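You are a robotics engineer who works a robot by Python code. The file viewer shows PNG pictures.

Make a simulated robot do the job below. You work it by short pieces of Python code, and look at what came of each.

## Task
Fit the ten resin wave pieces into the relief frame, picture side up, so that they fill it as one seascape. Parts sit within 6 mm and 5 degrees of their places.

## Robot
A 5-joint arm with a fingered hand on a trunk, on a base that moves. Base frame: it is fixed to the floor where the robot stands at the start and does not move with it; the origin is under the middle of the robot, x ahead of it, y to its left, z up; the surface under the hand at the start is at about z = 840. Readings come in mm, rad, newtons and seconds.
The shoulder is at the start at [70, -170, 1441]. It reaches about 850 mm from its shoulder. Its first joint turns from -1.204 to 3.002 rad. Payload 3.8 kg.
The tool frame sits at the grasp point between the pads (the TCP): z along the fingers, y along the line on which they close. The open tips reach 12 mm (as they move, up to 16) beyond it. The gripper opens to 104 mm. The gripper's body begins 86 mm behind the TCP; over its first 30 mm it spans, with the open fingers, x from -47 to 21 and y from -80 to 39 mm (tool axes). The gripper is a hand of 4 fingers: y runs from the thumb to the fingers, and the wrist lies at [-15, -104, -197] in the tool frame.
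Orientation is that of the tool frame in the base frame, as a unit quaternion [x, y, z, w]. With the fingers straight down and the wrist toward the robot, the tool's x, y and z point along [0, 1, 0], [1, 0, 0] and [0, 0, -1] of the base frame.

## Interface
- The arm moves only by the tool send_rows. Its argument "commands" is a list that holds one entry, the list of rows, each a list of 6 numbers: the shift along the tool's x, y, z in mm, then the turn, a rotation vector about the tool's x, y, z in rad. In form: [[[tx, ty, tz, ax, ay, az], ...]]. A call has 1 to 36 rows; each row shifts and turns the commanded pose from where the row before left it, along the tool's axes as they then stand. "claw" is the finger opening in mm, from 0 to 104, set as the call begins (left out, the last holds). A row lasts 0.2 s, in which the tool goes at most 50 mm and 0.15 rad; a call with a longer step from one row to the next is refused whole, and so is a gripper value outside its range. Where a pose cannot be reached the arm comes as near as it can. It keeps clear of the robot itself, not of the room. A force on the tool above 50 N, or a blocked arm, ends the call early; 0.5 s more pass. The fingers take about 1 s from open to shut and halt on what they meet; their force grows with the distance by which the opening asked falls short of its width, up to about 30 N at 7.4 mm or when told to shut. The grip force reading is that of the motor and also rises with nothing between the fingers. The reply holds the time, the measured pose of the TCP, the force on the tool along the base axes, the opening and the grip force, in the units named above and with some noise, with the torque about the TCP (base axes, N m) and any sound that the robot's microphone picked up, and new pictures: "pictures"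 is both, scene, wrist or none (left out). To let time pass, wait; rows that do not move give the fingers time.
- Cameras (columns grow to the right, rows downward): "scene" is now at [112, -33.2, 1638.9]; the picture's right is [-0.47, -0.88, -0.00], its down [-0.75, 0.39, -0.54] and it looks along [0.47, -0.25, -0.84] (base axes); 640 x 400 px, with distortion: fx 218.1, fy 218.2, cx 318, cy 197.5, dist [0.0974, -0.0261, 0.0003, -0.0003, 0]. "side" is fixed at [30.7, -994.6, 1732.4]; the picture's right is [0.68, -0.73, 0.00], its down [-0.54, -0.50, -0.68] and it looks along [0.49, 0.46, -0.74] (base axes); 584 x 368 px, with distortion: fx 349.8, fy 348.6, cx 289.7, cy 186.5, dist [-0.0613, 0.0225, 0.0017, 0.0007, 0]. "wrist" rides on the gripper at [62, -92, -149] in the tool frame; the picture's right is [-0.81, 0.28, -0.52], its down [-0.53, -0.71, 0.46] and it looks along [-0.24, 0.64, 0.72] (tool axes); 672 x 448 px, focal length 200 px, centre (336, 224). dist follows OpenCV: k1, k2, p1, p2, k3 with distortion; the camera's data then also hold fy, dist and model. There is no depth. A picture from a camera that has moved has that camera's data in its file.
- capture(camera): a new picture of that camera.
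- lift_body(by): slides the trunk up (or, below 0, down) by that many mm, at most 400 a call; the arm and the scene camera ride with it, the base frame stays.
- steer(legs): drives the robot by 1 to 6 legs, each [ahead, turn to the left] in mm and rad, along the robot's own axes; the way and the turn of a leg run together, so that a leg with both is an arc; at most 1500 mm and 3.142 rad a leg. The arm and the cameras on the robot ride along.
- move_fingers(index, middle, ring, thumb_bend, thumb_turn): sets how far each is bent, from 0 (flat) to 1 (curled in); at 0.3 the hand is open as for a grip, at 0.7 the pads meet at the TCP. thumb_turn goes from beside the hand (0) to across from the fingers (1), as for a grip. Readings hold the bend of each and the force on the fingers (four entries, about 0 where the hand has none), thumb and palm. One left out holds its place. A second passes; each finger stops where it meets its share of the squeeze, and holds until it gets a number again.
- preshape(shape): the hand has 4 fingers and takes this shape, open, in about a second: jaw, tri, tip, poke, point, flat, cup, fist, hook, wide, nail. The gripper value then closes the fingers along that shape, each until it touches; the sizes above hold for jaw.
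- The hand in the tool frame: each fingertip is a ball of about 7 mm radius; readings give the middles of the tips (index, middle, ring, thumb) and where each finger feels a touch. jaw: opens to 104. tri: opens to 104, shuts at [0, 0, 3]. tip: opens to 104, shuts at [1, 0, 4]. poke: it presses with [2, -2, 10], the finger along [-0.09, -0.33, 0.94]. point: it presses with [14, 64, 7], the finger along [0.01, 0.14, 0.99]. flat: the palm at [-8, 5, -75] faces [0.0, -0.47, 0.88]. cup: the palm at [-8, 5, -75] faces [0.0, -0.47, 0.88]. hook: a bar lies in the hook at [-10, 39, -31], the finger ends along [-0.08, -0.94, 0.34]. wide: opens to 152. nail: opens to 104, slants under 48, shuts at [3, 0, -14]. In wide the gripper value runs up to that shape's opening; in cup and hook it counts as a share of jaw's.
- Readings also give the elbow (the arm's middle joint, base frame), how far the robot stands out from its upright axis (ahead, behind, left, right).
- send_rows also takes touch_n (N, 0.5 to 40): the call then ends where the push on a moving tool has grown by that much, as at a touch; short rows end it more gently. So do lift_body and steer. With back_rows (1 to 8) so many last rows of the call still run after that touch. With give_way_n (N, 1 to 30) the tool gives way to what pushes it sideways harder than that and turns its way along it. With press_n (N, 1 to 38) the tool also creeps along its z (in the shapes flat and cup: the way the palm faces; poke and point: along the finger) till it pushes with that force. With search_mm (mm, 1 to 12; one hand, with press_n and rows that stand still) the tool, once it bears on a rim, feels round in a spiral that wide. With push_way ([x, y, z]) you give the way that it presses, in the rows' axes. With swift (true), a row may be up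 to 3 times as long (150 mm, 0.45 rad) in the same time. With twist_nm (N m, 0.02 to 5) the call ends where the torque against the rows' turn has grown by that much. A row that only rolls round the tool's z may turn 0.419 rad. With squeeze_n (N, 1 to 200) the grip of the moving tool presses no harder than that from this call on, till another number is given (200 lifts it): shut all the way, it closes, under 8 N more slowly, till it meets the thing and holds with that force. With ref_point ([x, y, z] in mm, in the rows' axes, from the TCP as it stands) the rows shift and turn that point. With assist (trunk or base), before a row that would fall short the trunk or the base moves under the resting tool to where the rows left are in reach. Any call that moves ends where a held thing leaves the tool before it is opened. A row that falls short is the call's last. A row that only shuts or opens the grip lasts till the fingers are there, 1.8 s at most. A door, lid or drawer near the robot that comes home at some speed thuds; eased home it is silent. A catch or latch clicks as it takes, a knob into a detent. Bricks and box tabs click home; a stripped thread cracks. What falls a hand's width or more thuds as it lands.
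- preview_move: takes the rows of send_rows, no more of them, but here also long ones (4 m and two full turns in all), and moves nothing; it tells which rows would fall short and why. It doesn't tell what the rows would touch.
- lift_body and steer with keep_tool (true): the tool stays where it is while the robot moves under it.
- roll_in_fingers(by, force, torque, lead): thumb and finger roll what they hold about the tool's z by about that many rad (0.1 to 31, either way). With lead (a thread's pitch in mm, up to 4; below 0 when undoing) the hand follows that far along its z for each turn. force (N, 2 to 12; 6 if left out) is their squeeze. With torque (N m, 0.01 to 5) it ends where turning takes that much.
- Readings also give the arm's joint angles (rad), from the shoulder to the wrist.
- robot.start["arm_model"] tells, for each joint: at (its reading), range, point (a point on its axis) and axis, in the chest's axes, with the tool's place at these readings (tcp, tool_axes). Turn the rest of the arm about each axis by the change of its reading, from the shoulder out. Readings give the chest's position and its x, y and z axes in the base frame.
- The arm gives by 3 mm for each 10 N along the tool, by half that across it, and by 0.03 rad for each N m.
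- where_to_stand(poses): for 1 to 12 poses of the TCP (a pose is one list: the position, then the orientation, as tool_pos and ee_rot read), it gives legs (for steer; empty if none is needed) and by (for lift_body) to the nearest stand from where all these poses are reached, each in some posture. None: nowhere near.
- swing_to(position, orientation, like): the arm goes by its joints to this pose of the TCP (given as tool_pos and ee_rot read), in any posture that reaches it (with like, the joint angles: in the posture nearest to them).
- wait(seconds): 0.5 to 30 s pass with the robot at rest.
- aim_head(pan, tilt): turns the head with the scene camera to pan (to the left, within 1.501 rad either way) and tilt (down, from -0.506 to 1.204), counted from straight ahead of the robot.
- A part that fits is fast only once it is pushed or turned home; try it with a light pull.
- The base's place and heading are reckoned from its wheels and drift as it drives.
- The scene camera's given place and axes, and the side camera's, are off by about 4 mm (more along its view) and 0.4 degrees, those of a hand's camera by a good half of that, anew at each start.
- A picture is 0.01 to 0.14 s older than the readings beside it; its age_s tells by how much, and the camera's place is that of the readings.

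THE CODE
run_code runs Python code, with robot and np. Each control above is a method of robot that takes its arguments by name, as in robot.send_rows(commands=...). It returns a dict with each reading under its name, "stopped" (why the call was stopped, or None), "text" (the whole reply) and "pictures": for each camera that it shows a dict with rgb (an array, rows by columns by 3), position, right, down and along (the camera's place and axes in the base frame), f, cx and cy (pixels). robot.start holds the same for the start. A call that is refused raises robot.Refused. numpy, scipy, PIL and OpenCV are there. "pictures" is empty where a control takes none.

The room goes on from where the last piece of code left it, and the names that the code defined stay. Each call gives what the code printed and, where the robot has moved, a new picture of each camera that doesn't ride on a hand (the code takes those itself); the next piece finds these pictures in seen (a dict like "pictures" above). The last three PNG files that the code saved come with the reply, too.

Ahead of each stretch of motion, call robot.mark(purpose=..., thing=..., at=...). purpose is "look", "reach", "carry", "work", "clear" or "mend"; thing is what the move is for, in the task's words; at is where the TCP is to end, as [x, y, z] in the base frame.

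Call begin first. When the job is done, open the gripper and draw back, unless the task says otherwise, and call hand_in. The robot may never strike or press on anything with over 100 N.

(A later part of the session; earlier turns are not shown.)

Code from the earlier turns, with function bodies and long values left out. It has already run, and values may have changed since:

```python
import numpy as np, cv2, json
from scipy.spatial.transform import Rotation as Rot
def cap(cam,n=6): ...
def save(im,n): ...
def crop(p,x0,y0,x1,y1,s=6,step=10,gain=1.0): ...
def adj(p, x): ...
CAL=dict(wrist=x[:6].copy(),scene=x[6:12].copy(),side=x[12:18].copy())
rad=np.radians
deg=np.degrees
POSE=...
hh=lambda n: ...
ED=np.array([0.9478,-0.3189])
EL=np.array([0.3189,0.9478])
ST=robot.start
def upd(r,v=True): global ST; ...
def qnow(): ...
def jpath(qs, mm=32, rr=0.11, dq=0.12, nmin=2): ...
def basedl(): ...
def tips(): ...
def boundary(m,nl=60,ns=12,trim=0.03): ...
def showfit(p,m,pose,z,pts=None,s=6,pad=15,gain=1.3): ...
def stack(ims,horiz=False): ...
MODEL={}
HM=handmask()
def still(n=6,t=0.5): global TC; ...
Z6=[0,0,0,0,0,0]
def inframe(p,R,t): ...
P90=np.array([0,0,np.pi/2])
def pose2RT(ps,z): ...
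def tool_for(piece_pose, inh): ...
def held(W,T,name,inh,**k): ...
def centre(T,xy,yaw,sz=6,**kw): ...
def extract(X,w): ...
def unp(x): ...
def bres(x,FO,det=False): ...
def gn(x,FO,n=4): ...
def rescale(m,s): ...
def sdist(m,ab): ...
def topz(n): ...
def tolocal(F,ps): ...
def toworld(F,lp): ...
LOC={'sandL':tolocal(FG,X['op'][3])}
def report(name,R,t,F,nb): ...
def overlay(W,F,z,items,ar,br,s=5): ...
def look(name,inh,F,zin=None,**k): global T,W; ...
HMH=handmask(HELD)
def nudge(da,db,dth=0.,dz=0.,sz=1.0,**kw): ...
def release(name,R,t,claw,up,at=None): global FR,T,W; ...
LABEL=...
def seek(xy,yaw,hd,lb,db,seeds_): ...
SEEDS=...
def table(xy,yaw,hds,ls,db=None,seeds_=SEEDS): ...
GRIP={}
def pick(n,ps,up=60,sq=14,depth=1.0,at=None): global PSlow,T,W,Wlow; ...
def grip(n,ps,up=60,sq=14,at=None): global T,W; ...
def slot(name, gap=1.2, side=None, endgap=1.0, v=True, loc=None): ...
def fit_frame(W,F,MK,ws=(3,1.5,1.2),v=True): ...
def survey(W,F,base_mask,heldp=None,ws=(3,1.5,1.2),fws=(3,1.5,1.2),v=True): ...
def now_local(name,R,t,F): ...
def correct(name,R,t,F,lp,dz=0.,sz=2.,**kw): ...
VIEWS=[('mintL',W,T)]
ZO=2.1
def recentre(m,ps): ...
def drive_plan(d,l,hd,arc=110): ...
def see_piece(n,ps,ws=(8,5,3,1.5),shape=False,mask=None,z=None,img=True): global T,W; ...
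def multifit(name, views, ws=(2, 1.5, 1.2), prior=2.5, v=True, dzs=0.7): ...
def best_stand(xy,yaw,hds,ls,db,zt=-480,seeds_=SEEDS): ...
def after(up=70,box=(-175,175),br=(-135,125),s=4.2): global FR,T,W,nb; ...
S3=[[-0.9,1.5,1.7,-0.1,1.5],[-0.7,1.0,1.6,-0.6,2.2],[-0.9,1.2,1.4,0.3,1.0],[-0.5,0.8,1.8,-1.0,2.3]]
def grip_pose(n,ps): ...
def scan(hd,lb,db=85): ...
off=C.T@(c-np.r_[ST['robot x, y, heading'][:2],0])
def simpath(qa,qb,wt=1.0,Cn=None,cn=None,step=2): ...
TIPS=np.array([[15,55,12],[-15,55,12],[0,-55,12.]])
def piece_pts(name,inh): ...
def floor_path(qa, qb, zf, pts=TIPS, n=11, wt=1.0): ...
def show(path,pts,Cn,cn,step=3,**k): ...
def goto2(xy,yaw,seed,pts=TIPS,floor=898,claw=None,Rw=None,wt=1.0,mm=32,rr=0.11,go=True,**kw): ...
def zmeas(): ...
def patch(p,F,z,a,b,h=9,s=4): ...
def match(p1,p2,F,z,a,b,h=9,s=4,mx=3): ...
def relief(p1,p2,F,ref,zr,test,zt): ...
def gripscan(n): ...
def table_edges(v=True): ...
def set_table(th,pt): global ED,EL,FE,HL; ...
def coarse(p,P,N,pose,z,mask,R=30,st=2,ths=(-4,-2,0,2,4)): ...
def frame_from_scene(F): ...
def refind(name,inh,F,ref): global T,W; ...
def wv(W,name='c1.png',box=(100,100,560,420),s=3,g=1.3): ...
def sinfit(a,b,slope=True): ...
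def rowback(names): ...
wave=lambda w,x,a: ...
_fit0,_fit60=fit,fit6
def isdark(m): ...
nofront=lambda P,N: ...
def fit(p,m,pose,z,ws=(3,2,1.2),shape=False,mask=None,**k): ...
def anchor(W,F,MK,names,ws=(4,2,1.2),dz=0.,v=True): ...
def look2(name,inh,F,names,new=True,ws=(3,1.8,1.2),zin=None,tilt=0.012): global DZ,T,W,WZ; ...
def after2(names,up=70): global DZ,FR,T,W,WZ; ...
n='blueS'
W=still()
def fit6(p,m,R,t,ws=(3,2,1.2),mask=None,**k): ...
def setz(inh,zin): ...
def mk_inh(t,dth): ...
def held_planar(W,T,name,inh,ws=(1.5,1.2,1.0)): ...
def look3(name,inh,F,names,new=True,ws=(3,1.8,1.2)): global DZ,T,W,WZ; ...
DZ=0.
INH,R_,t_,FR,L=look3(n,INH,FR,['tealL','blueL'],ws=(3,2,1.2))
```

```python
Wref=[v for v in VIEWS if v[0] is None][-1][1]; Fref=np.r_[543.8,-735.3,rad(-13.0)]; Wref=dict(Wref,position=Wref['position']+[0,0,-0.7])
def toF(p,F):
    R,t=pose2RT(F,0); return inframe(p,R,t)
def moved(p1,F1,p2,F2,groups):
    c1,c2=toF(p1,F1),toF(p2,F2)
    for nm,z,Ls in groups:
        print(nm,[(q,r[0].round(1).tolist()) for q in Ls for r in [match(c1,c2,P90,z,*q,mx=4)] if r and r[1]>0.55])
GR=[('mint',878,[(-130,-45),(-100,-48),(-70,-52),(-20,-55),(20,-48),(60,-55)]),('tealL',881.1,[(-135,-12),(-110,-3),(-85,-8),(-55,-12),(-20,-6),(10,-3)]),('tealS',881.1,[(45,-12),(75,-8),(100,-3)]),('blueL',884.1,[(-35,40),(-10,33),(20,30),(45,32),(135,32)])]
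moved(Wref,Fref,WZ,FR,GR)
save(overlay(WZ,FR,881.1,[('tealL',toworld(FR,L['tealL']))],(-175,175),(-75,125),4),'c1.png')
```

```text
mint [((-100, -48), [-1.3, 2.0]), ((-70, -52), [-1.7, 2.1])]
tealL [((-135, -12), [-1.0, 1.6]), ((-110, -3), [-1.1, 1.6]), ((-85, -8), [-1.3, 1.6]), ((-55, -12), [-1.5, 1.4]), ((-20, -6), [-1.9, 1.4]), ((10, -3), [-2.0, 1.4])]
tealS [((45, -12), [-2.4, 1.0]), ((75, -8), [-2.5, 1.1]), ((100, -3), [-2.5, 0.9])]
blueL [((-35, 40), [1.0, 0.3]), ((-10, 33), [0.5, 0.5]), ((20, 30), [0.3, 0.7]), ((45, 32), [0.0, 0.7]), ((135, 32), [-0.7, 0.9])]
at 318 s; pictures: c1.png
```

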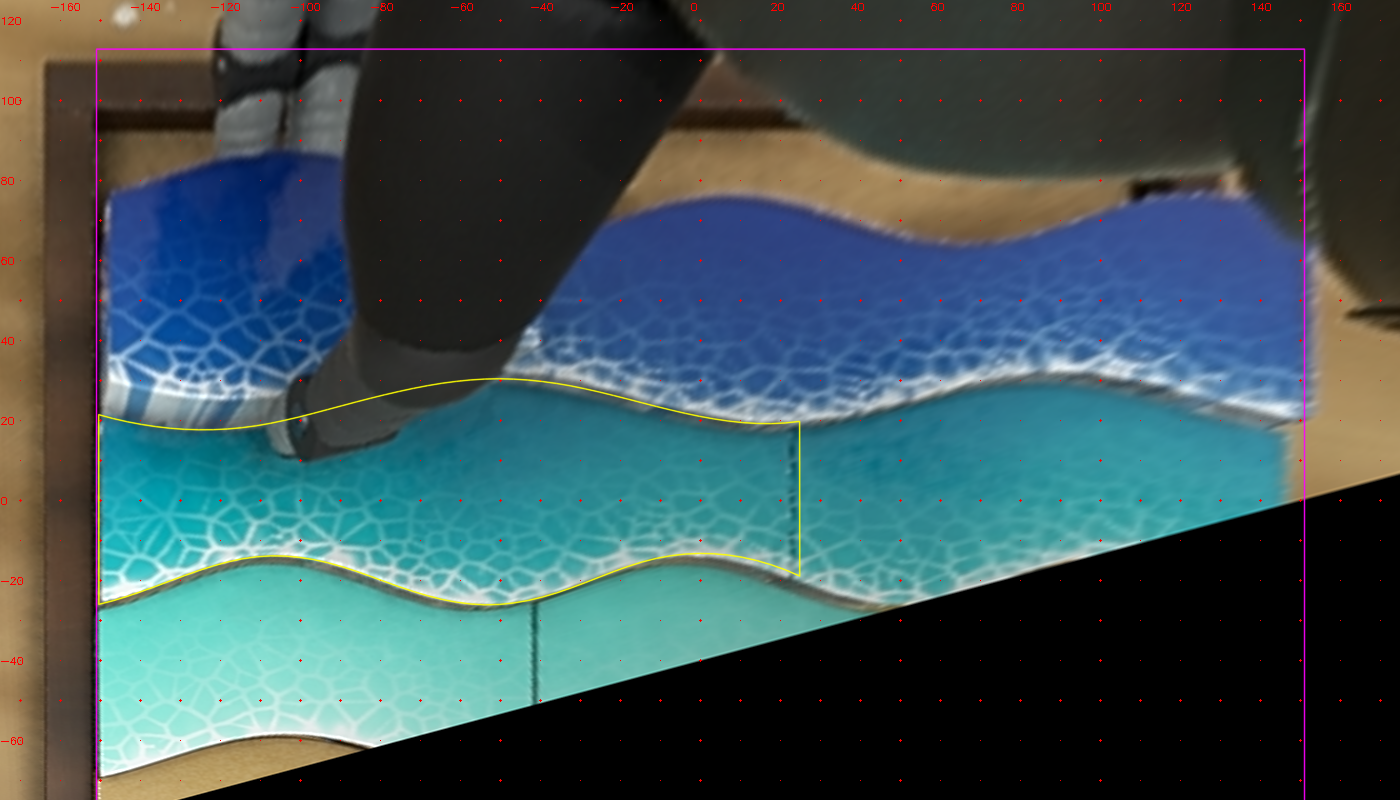

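```python
robot.mark(purpose='clear',thing=LABEL[n],at=[float(v) for v in np.array(ST['tool_pos'])+[0,0,70]])
upd(robot.send_rows(commands=[[Z6]],claw=67))
W=still(); T=TC; Wrel=W; wv(W)
save(stack([crop(W,235,205,325,305,8,0,1.3),crop(W,325,285,400,345,8,0,1.3)],True),'c2.png')
```

```text
t 319.8 stop None tcp [612.2, -648.9, 895.7] yaw/tilt [-7.7, -2.02, 0.22] F [0.1, 0.5, 0.3] w 69.4 0.1 base [-210.9, -815.2, 1.102] chestz 1350.1
at 320 s; pictures: scene, side, c1.png, c2.png
```

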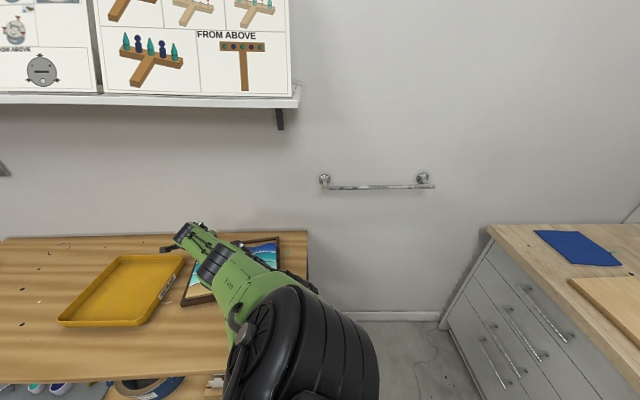

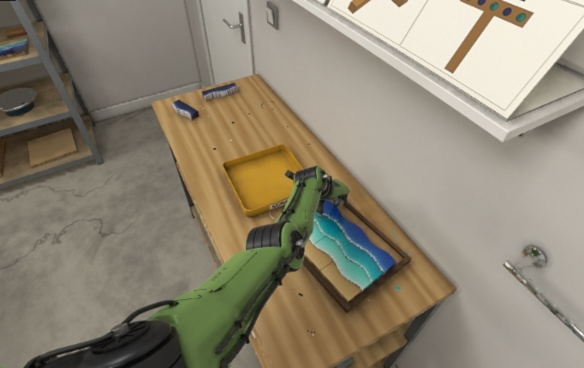

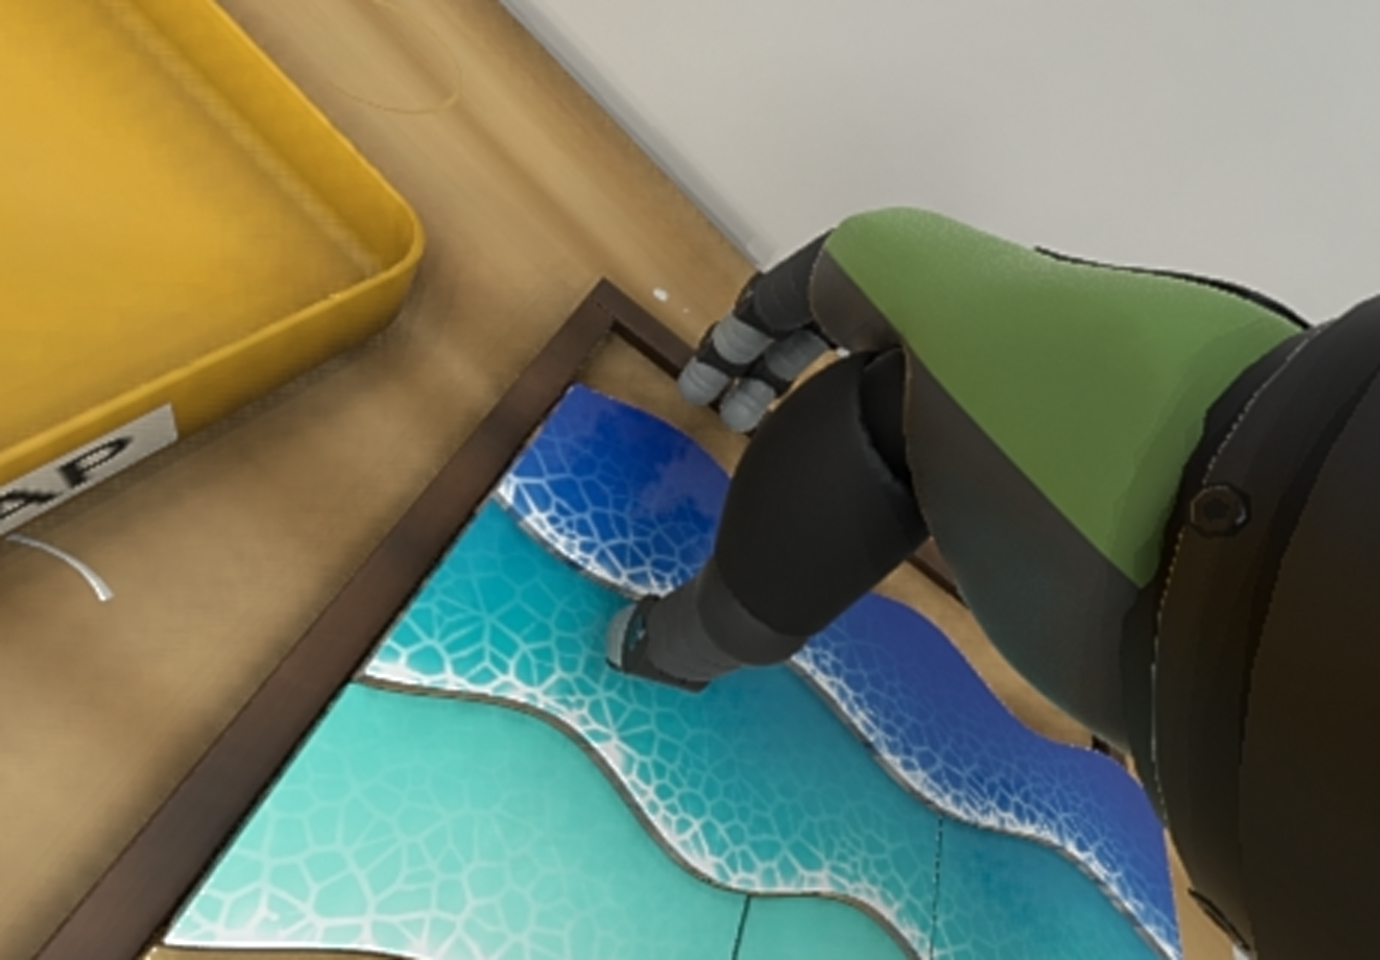

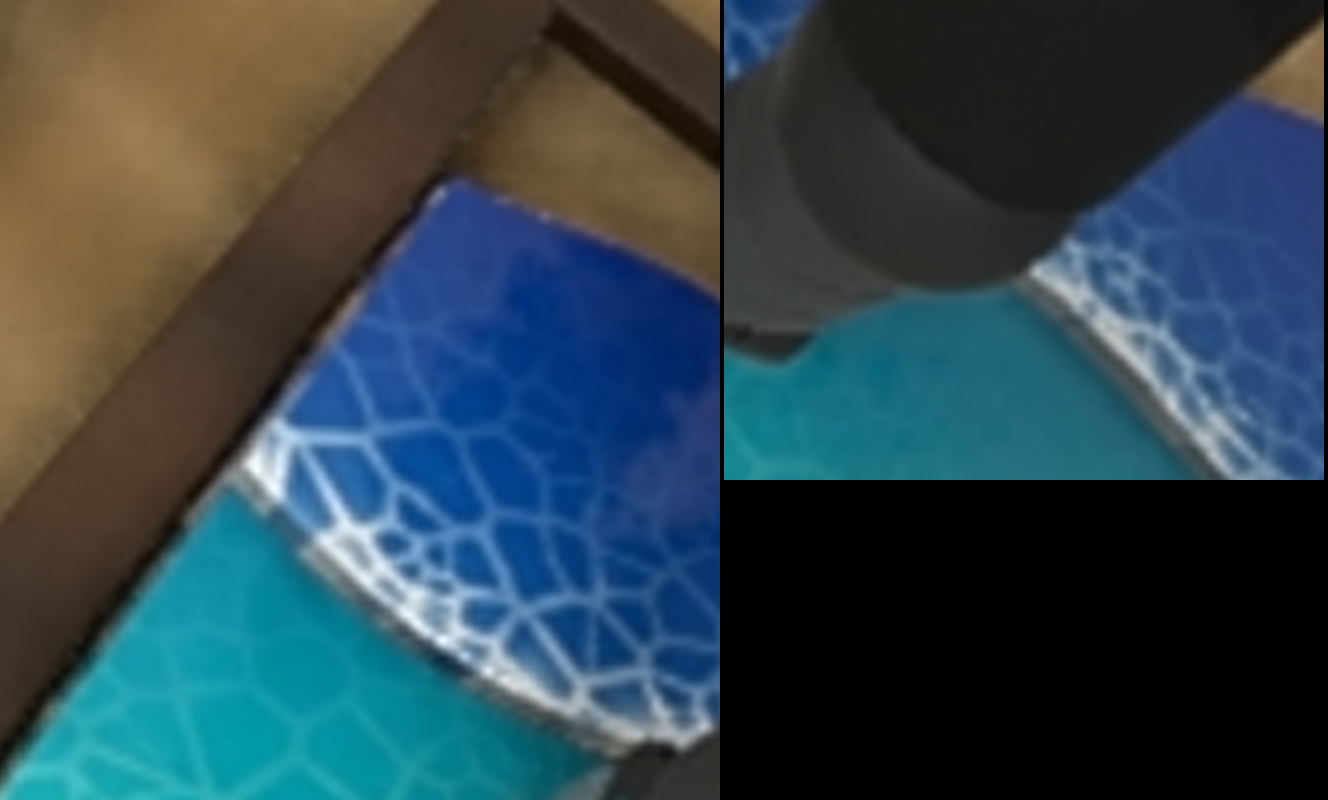

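```python
LOC['blueS']=np.r_[-102.8,44.5,0.]; LOC['blueL']=np.r_[51.4,45.6,0.]; LOC['tealL']=np.r_[-61.3,0.5,rad(-0.2)]
after2(['tealL','tealS','blueL','blueS'],up=65)
relief(Wrel,W,FR,[(-135,-12),(-110,-3),(-85,-8),(-55,-12),(-20,-6),(10,-3),(-125,2),(45,-12),(-65,0),(-35,-8)],881.1,[(-138,30),(-138,42),(-122,28),(-122,40),(-108,36),(-35,40),(-10,33),(20,30)],884.1)
```

```text
t 321.7 stop None tcp [612.7, -649.6, 958.5] yaw/tilt [-7.62, -2.09, 0.3] F [-0.4, 0.8, 0.3] w 69.2 0.1 base [-210.9, -815.2, 1.102] chestz 1414.1
frame [ 542.5 -737.9] -12.73 dz -1.0 {'Lo': (65, -0.03), 'Bo': (39, -0.18), 'tealL': (98, 0.18), 'tealS': (94, 0.14), 'blueL': (105, 0.04), 'blueS': (96, -0.07)}
   tealL [-62.3   1.3] -0.1 ends [-150.2   25.1] moved [-1.   0.8] 0.1
   tealS [84.7  1.1] -0.29 ends [ 23.9 147.8] moved [-1.8  0.6] -0.13
   blueL [50.2 45.9] 0.04 ends [-49.9 147.9] moved [-1.2  0.3] 0.04
   blueS [-103.6   45.3] 0.09 ends [-150.4  -51.1] moved [-0.8  0.8] 0.09
ref n 10 rms 0.077
[-138.   30.] dz -0.3 cross 0.08 sens 0.14 ncc 0.95
[-138.   42.] dz 0.3 cross 0.19 sens 0.16 ncc 0.8
[-122.   28.] dz 0.6 cross 0.08 sens 0.15 ncc 0.91
[-122.   40.] dz -0.4 cross 0.15 sens 0.17 ncc 0.91
[-108.   36.] dz -0.1 cross 0.07 sens 0.17 ncc 0.92
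[-10.  33.] dz -0.2 cross 0.1 sens 0.3 ncc 0.93
[20. 30.] dz 0.1 cross 0.01 sens 0.35 ncc 0.87
at 322 s; pictures: scene, side, c2.png
```

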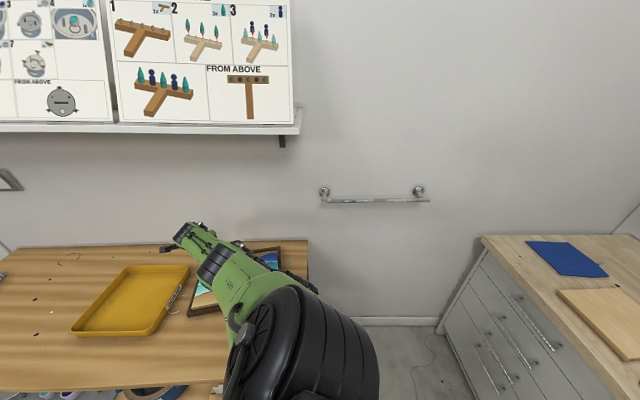

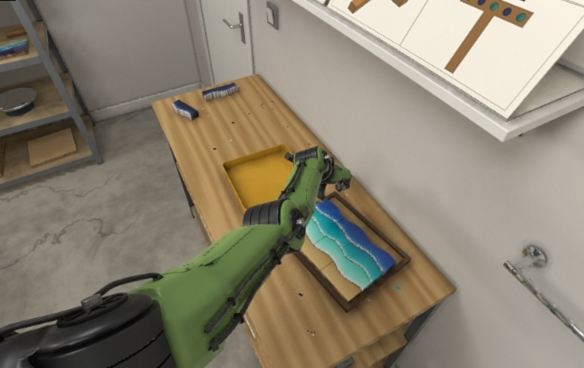

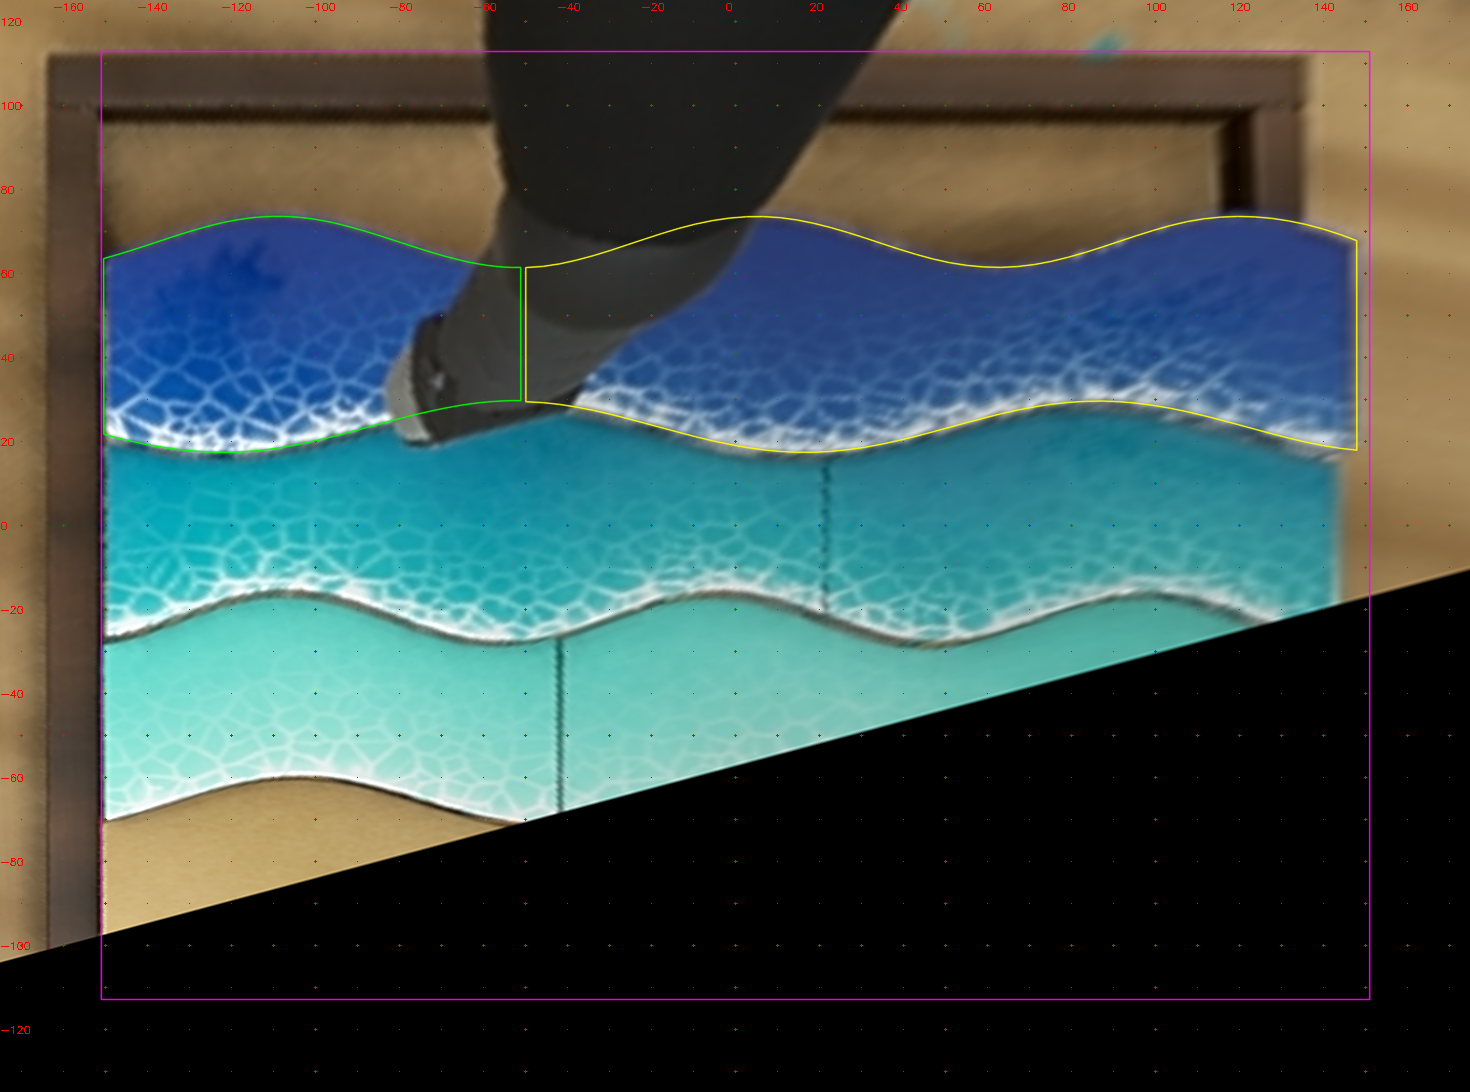

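```python
GRIP['navyA']=(2,0); GRIP['navyB']=(-2,0)
for k,sd,hs,ls_ in (('navyA',S3,[60,68,76],range(-60,420,40)),('navyB',SEEDS+S3,[60,68,76,84],range(-160,200,30))):
    g,yw,wd=grip_pose(k,POSE[k]); print(k,g,deg(yw),wd,g@ED,g@EL); table(g,yw,hs,ls_,FE-346,sd)
for k,ls_ in (('navyA',range(-900,-660,15)),('navyB',range(-1050,-810,15))):
    lp=slot(k,gap=0.5); pw=toworld(FR,lp); print(k,pw[:2]@ED,pw[:2]@EL); table(pw[:2],pw[2],[44,50,56,62],ls_,FE-346)
print(qnow().round(2))
```

```text
navyA [875.048 159.418] 68.39125928465184 46.70432116693328 754.0916240436474 471.6670166870943
60 20:-220/0.22/r2.0 60:-280/0.28/r1.9 100:-325/0.32/r1.8 140:-363/0.34/r1.7 180:-395/0.36/r1.6 220:-424/0.37/r1.5 260:-448/0.38/r1.4 300:-468/0.38/r1.3 340:-484/0.38/r1.2 380:-497/0.38/r1.1
68 -20:-239/0.21/r2.0 20:-298/0.27/r1.9 60:-343/0.31/r1.8 100:-380/0.33/r1.7 140:-412/0.35/r1.6 180:-440/0.36/r1.5 220:-464/0.37/r1.4 260:-485/0.38/r1.3 300:-501/0.38/r1.2 340:-513/0.37/r1.1 380:-521/0.36/r1.1
76 -60:-232/0.15/r2.0 -20:-302/0.24/r1.9 20:-350/0.28/r1.8 60:-389/0.32/r1.7 100:-422/0.34/r1.6 140:-451/0.35/r1.5 180:-476/0.36/r1.4 220:-496/0.37/r1.3 260:-513/0.36/r1.2 300:-525/0.35/r1.2 340:-532/0.33/r1.1 380:-533/0.31/r1.1
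navyB [674.883 175.636] -0.9877870312397563 49.0985666467294 562.115302143909 412.7250088157232
60 50:-433/0.19/r1.2 80:-459/0.20/r1.3 110:-477/0.21/r1.3 140:-489/0.21/r1.4 170:-493/0.21/r1.5
68 -70:-416/0.17/r1.2 -40:-455/0.19/r1.2 -10:-483/0.20/r1.3 20:-502/0.20/r1.4 50:-516/0.21/r1.4 80:-525/0.21/r1.5 110:-528/0.20/r1.6 140:-525/0.19/r1.7 170:-516/0.16/r1.8
76 -160:-435/0.16/r1.2 -130:-479/0.18/r1.3 -100:-510/0.18/r1.3 -70:-533/0.18/r1.4 -40:-550/0.18/r1.4 140:-546/0.15/r1.9 170:-522/0.10/r2.1
84 -160:-552/0.15/r1.4 140:-552/0.10/r2.2
slot [-69.2  90.7] 0.35 front [0.9 0.9 1.4 1.4 1.9 1.2 0.4 0.9] wall [0.9 1.1] mate None back 0.2
navyA 855.6496283833591 -402.53475357085074
44 -750:-376/0.09/r0.7 -735:-427/0.10/r0.7 -720:-462/0.10/r0.7 -705:-491/0.09/r0.7
50 -795:-355/0.08/r0.7 -780:-411/0.11/r0.7 -765:-446/0.10/r0.7 -750:-473/0.10/r0.7 -735:-495/0.09/r0.7
56 -825:-374/0.11/r0.7 -810:-416/0.12/r0.7 -795:-444/0.12/r0.8 -780:-465/0.11/r0.8
62 -855:-359/0.12/r0.7 -840:-397/0.14/r0.7 -825:-422/0.14/r0.7
slot [80.6 91.3] 0.08 front [2.3 2.3 1.8 1.1 0.6 0.4 1.2 2.5] wall [1.  1.1] mate None back -0.7
navyB 879.6072888259173 -550.3672974310749
44 -885:-389/0.09/r0.6 -870:-430/0.10/r0.6 -855:-459/0.09/r0.6 -840:-480/0.08/r0.6
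50 -930:-352/0.09/r0.6 -915:-401/0.11/r0.7 -900:-432/0.11/r0.7 -885:-453/0.10/r0.7
56 -960:-348/0.11/r0.7 -945:-389/0.13/r0.7 -930:-415/0.13/r0.7
62 -990:-310/0.09/r0.6 -975:-357/0.15/r0.7
[ 0.76  0.7   0.43 -0.86  0.81]
at 322 s; pictures: none, as the robot has not moved
```

```python
n='navyA'; zt=840+ZO+hh(n); g,yw,wd=grip_pose(n,POSE[n])
hd,lb,qs,k=best_stand(g,yw,[64],[170],FE-346,zt=-420,seeds_=S3)
robot.mark(purpose='reach',thing=LABEL[n],at=[float(g[0]),float(g[1]),869.])
upd(robot.steer(legs=drive_plan(FE-346,lb,hd))); print(basedl())
sc=adj(cap('scene',4),CAL['scene']); Z0=np.zeros(sc['rgb'].shape[:2],np.uint8)
pB=coarse(sc,*boundary(MODEL['navyB']),POSE['navyB'],870,Z0,R=30,st=1,ths=(-4,-2,0,2,4)); pA=coarse(sc,*boundary(MODEL[n]),POSE[n],870,Z0,R=30,st=1,ths=(-4,-2,0,2,4))
print(pA-POSE[n],pB-POSE['navyB']); save(stack([showfit(sc,MODEL[n],pA,870,pad=40,s=4),showfit(sc,MODEL['navyB'],pB,870,pad=40,s=4)]),'c1.png')
```

```text
stand (64, 170, array([-0.925,  1.595,  1.163,  0.454,  1.534]), {'z': -412, 'sv': np.float64(0.357), 'mg': np.float64(0.23), 'el': 394})
legs [[110.0, 0.105], [785.692, 0.0], [110.0, -0.087]] max d 110
t 328.2 stop None tcp [980.0, 314.8, 960.0] yaw/tilt [-6.32, -2.02, 0.19] F [0.3, 0.1, 0.3] w 69.2 0.0 base [159.5, 131.8, 1.122] chestz 1414.7
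[ 99.46 181.43  64.29]
coarse 4.2 [-27   1] -4
coarse 4.3 [5 7] -4
[ 7.226  4.667 -0.07 ] [ 1.465 26.979 -0.07 ]
at 328 s; pictures: scene, side, c1.png
```

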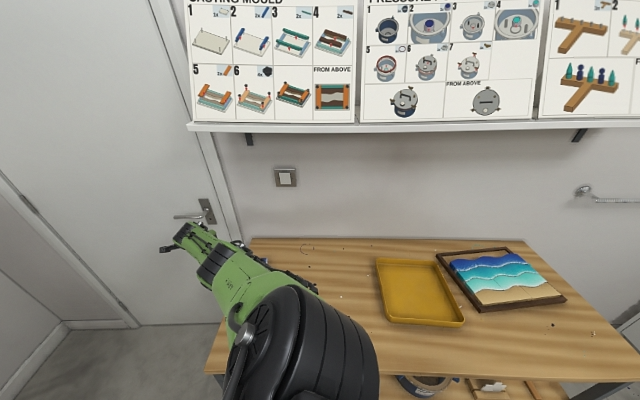

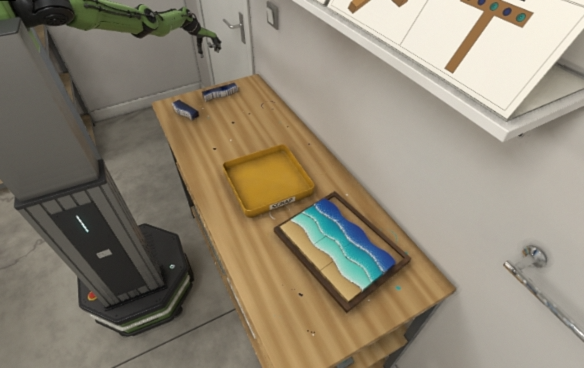

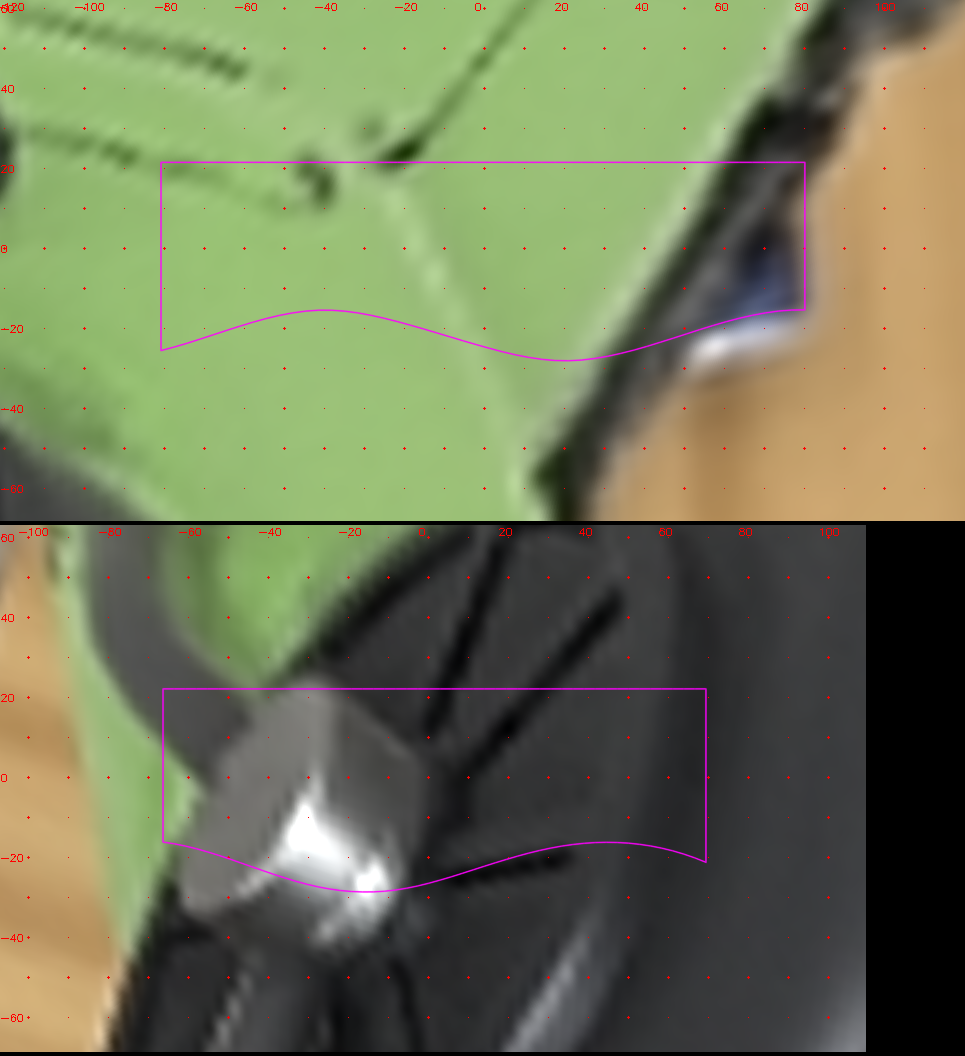

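```python
P0=POSE[n]+np.r_[5,0,0]; g,yw,wd=grip_pose(n,P0)
goto2(g,yw,qs,TIPS,floor=903,rr=0.12)
upd(robot.lift_body(by=float(903-ST['tool_pos'][2])))
W=still(); T=TC; p=coarse(W,*boundary(MODEL[n]),P0,zt,HM,R=20,ths=(-4,-2,0,2,4))
ps,m=see_piece(n,p,(3,2,1.5)); _fit0(W,MODEL[n],ps,zt,(1.2,1.0),False,HM,freez=True); wv(W,'c2.png',(0,0,672,448),2)
```

```text
[-0.93  1.58  1.12  0.5   1.52] {'z': -413, 'sv': np.float64(0.353), 'mg': np.float64(0.23), 'el': 390} rows 22 lowest 902 max tilt 16.8 end z 1002
t 333.0 stop None tcp [884.0, 159.2, 999.7] yaw/tilt [68.44, -0.04, -0.23] F [0.8, -0.7, 0.3] w 69.2 0.2 base [159.5, 131.8, 1.124] chestz 1415.1
t 334.6 stop None tcp [882.7, 160.1, 904.1] yaw/tilt [68.32, -0.02, -0.11] F [0.6, -0.7, -0.4] w 69.2 0.1 base [159.5, 131.8, 1.124] chestz 1317.3
coarse 7.8 [ 4 -8] -2
fit [880.6 154.2] 67.34 z 872.1 n 52 med|r| 0.03 L [161.]
  to go [-0.9 -7.8] -1.0 width 46.7 z 904.4
fit [880.5 154. ] 67.55 z 872.5 n 83 med|r| 0.16 L [161.]
at 336 s; pictures: scene, side, c1.png, c2.png
```

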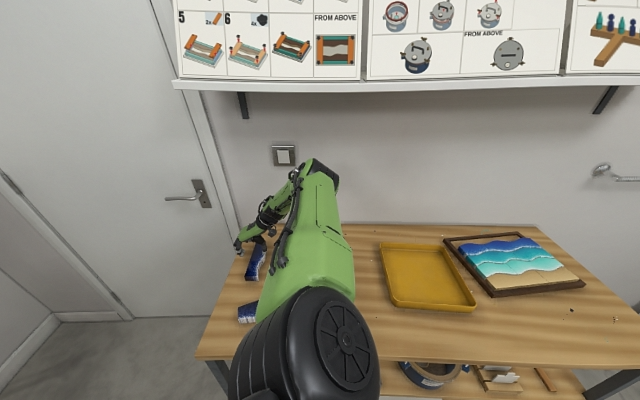

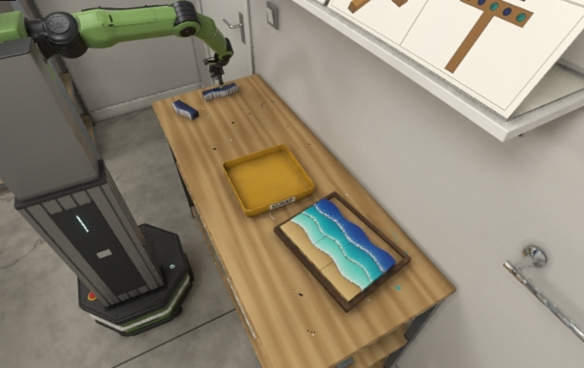

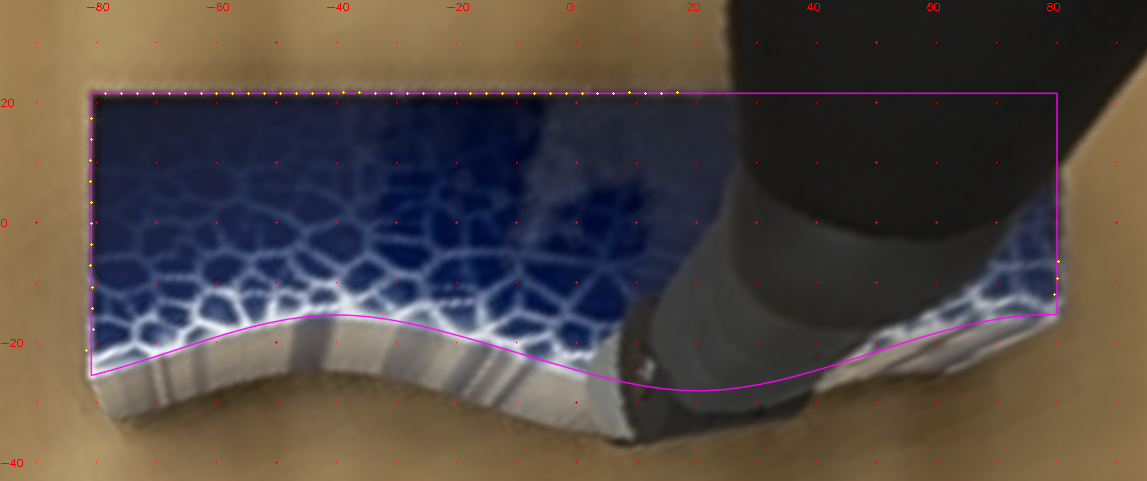

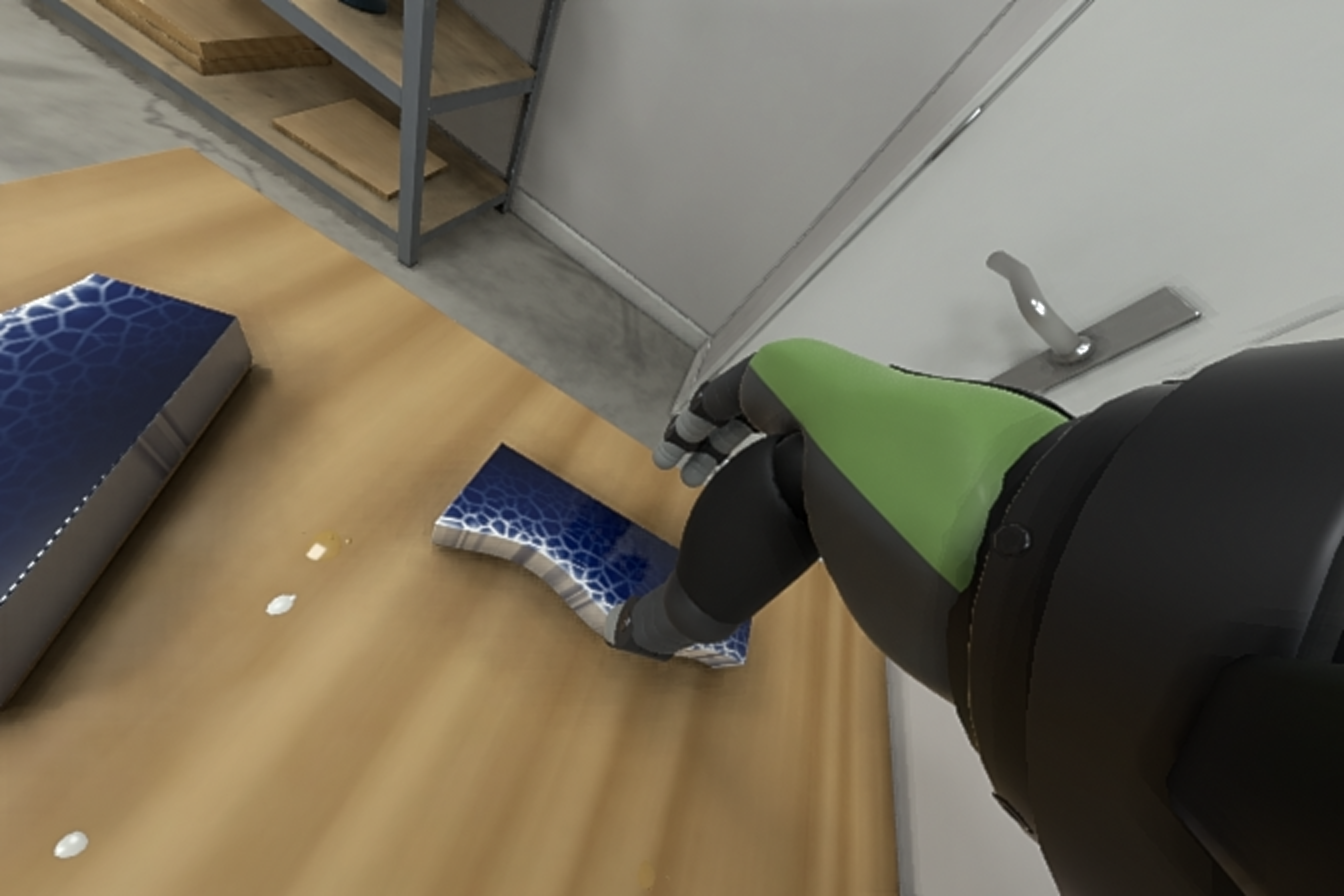

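```python
g,yw,wd=grip_pose(n,ps); centre(T,g,yw)
ps,m=see_piece(n,ps,(3,2,1.5),img=False)
INH=pick(n,ps,up=150,depth=0.3)
```

```text
fine dz -5.0 tilt [0.04 0.01] xy err [ 0. -0.]
t 336.3 stop None tcp [883.3, 151.9, 897.3] yaw/tilt [67.51, -0.13, -0.09] F [0.6, 0.3, -0.5] w 69.2 0.1 base [159.5, 131.8, 1.124] chestz 1317.3
fit [881.2 154.9] 67.3 z 872.1 n 47 med|r| 0.02 L [161.]
  to go [ 0.1 -0.4] -0.2 width 46.7 z 898.2
t 337.9 stop None tcp [882.5, 151.9, 869.7] yaw/tilt [67.63, -0.02, -0.11] F [-0.6, 0.5, -0.4] w 69.2 0.0 base [159.5, 131.8, 1.124] chestz 1288.5
fit [881.3 155.3] 67.6 z 872.1 n 38 med|r| 0.04 L [161.]
  to go [0.3 0.5] -0.2 width 46.7 z 870.2
t 339.9 stop None tcp [882.3, 152.0, 869.3] yaw/tilt [67.63, 0.09, -0.13] F [0.5, 0.5, 0.4] w 44.4 13.8 base [159.5, 131.8, 1.124] chestz 1288.5
tips [[9.4, 27.1, 4.1], [-9.6, 26.8, 3.8], [-24.9, -5.9, -56.6], [-0.3, -32.3, 3.0]] bend [0.55, 0.55, 0.95, 0.52, 1.0] ff [1.9, 1.8, 0.1, 0.1, 3.7, 0.0]
fit [880.7 152.6] 68.2 z 872.9 n 43 med|r| 0.02 L [161.]
  inh [ 1.6 -0.3 -2.3]
t 342.7 stop None tcp [882.4, 152.4, 1019.4] yaw/tilt [67.63, 0.09, -0.13] F [0.2, 0.1, -2.0] w 41.4 14.0 base [159.5, 131.8, 1.124] chestz 1438.8
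fit6 [ 878.8  151.  1021.6] th 67.09 tilt a,b [-0.45  1.41] n 74 med 0.06
  inh [ 1.8 -1.1 -2.2] F [0.3, -1.0, -2.0]
tips [[8.8, 25.5, 3.8], [-8.9, 25.8, 3.9], [-25.3, -5.7, -66.4], [0.8, -31.8, 2.3]] bend [0.55, 0.56, 1.0, 0.54, 1.0] ff [6.5, 6.7, 0.0, 0.0, 12.7, 0.1]
at 343 s; pictures: scene, side, c1.png
```

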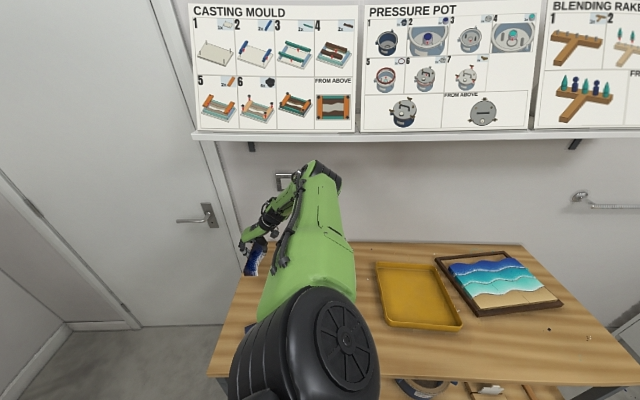

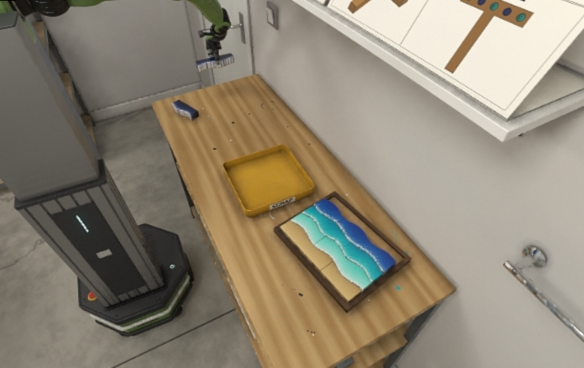

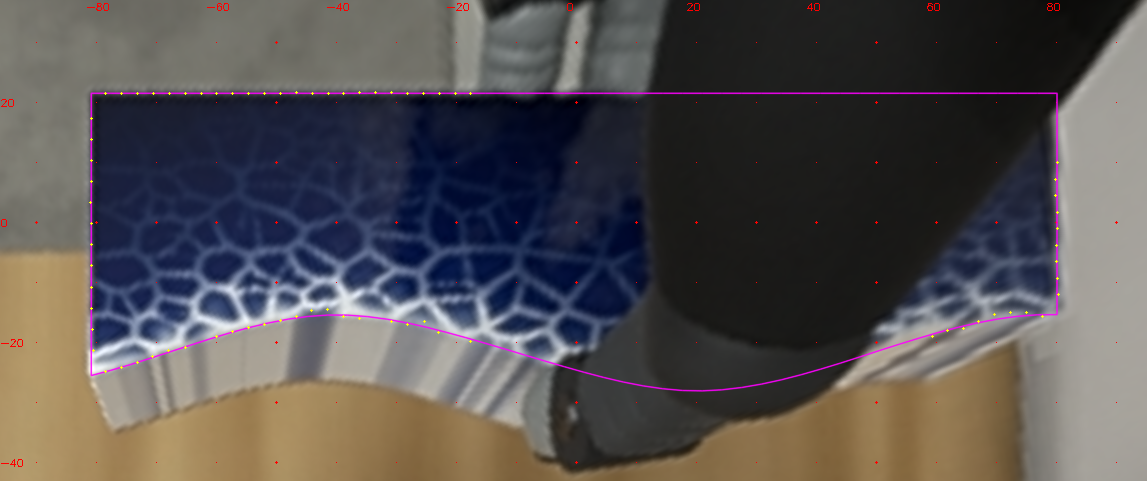

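```python
LOC['blueL']=np.r_[51.3,45.8,0.]; LOC['tealS']=np.r_[86.3,0.7,rad(-0.2)]; LOC['tealL']=np.r_[-61.7,0.8,rad(-0.15)]; LOC['blueS']=np.r_[-103.2,45.1,0.]
FR=FR+np.r_[-3,-3,rad(-0.4)]; lp=np.r_[-68.5,91.5,0.]; xy,Rw=tool_for(toworld(FR,lp),INH); ty=np.arctan2(Rw[1,1],Rw[0,1])
hd,lb,qs,k=best_stand(xy,ty,[53],range(-830,-720,5),FE-346,zt=-452)
PP=np.vstack([piece_pts(n,INH),[[20,65,-40],[-25,65,-40],[62,-92,-149]]])
path=floor_path(qnow(),qs,905-1438.8,PP); Qs,pp,rows=jpath(path); Cn=Rot.from_rotvec([0,0,rad(hd)]).as_matrix(); cn=np.r_[(FE-346)*ED+lb*EL,0]+Cn@off*[1,1,0]
print('max d',max(((cn+(p+PP@R.T)@Cn.T)[:,:2]@ED).max() for p,R in pp),'wall',FE+540,'tilt',max(deg(np.arccos(min(1,-R[2,2]))) for p,R in pp))
robot.mark(purpose='carry',thing=LABEL[n],at=[float(xy[0]),float(xy[1]),896.])
upd(robot.steer(legs=drive_plan(FE-346,lb,hd))); print(basedl())
W=still(); T=TC; wv(W,'c2.png',(0,0,672,448),2)
```

```text
stand (53, -785, array([ 0.821,  0.646,  0.4  , -0.828,  0.751]), {'z': -448, 'sv': np.float64(0.109), 'mg': np.float64(0.36), 'el': 285})
max d 925.2170213360064 wall 990.225223128748 tilt 15.693811294824576
legs [[-110.0, 0.097], [-747.96, 0.0], [-110.0, -0.294]] max d 117
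t 349.4 stop None tcp [507.9, -904.8, 1020.6] yaw/tilt [54.98, -0.07, 0.14] F [0.6, -0.4, -1.8] w 39.4 14.0 base [-196.9, -771.5, 0.914] chestz 1441.1
[ 102.31 -789.63   52.37]
at 350 s; pictures: scene, side, c2.png
```

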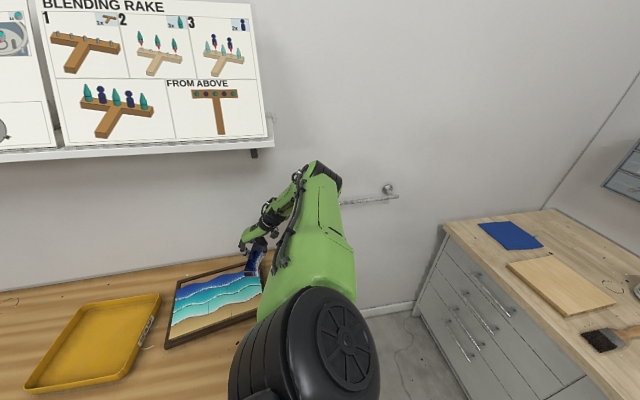

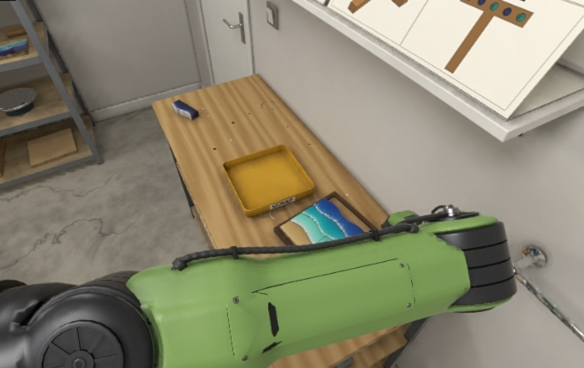

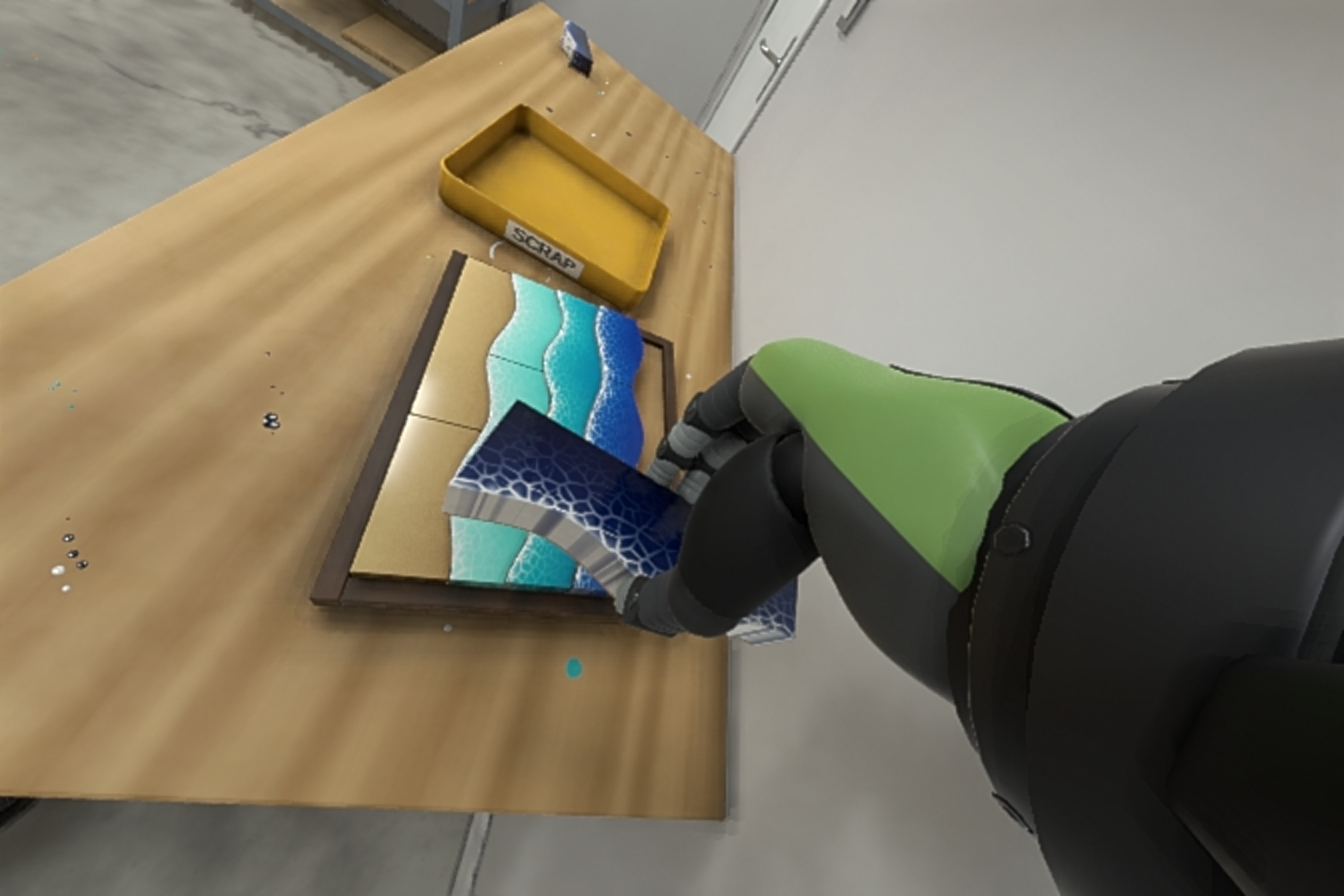

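```python
tips(); c=inframe(W,T[1]@INH[0],T[1]@INH[1]+T[0]); i1=showfit(c,MODEL[n],P90,0,pad=25)
p=coarse(c,*boundary(MODEL[n]),P90,0,HMH,R=14,st=1,ths=(-6,-4,-2,0,2,4,6)); d=p-P90
I2=(INH[0]@Rot.from_rotvec([0,0,d[2]]).as_matrix(),INH[1]+INH[0]@np.r_[d[:2],0])
I2,R_,t_,E=held(W,T,n,I2,tilt=0.04); print(INH[1].round(1),I2[1].round(1))
save(stack([i1,showfit(inframe(W,R_,t_),MODEL[n],P90,0,E,pad=25)]),'c1.png')
```

```text
tips [[8.8, 25.5, 3.8], [-9.2, 26.9, 3.9], [-25.3, -5.7, -66.4], [-0.2, -31.1, 3.2]] bend [0.55, 0.55, 1.0, 0.54, 1.0] ff [5.8, 7.5, 0.0, 0.0, 12.8, 0.1]
coarse 6.6 [ 3 -1] 0
fit6 [ 506.6 -902.7 1023.1] th 55.87 tilt a,b [0.66 0.82] n 75 med 0.07
[ 1.8 -1.1 -2.2] [ 1.2 -0.7 -1.8]
at 350 s; pictures: c1.png
```

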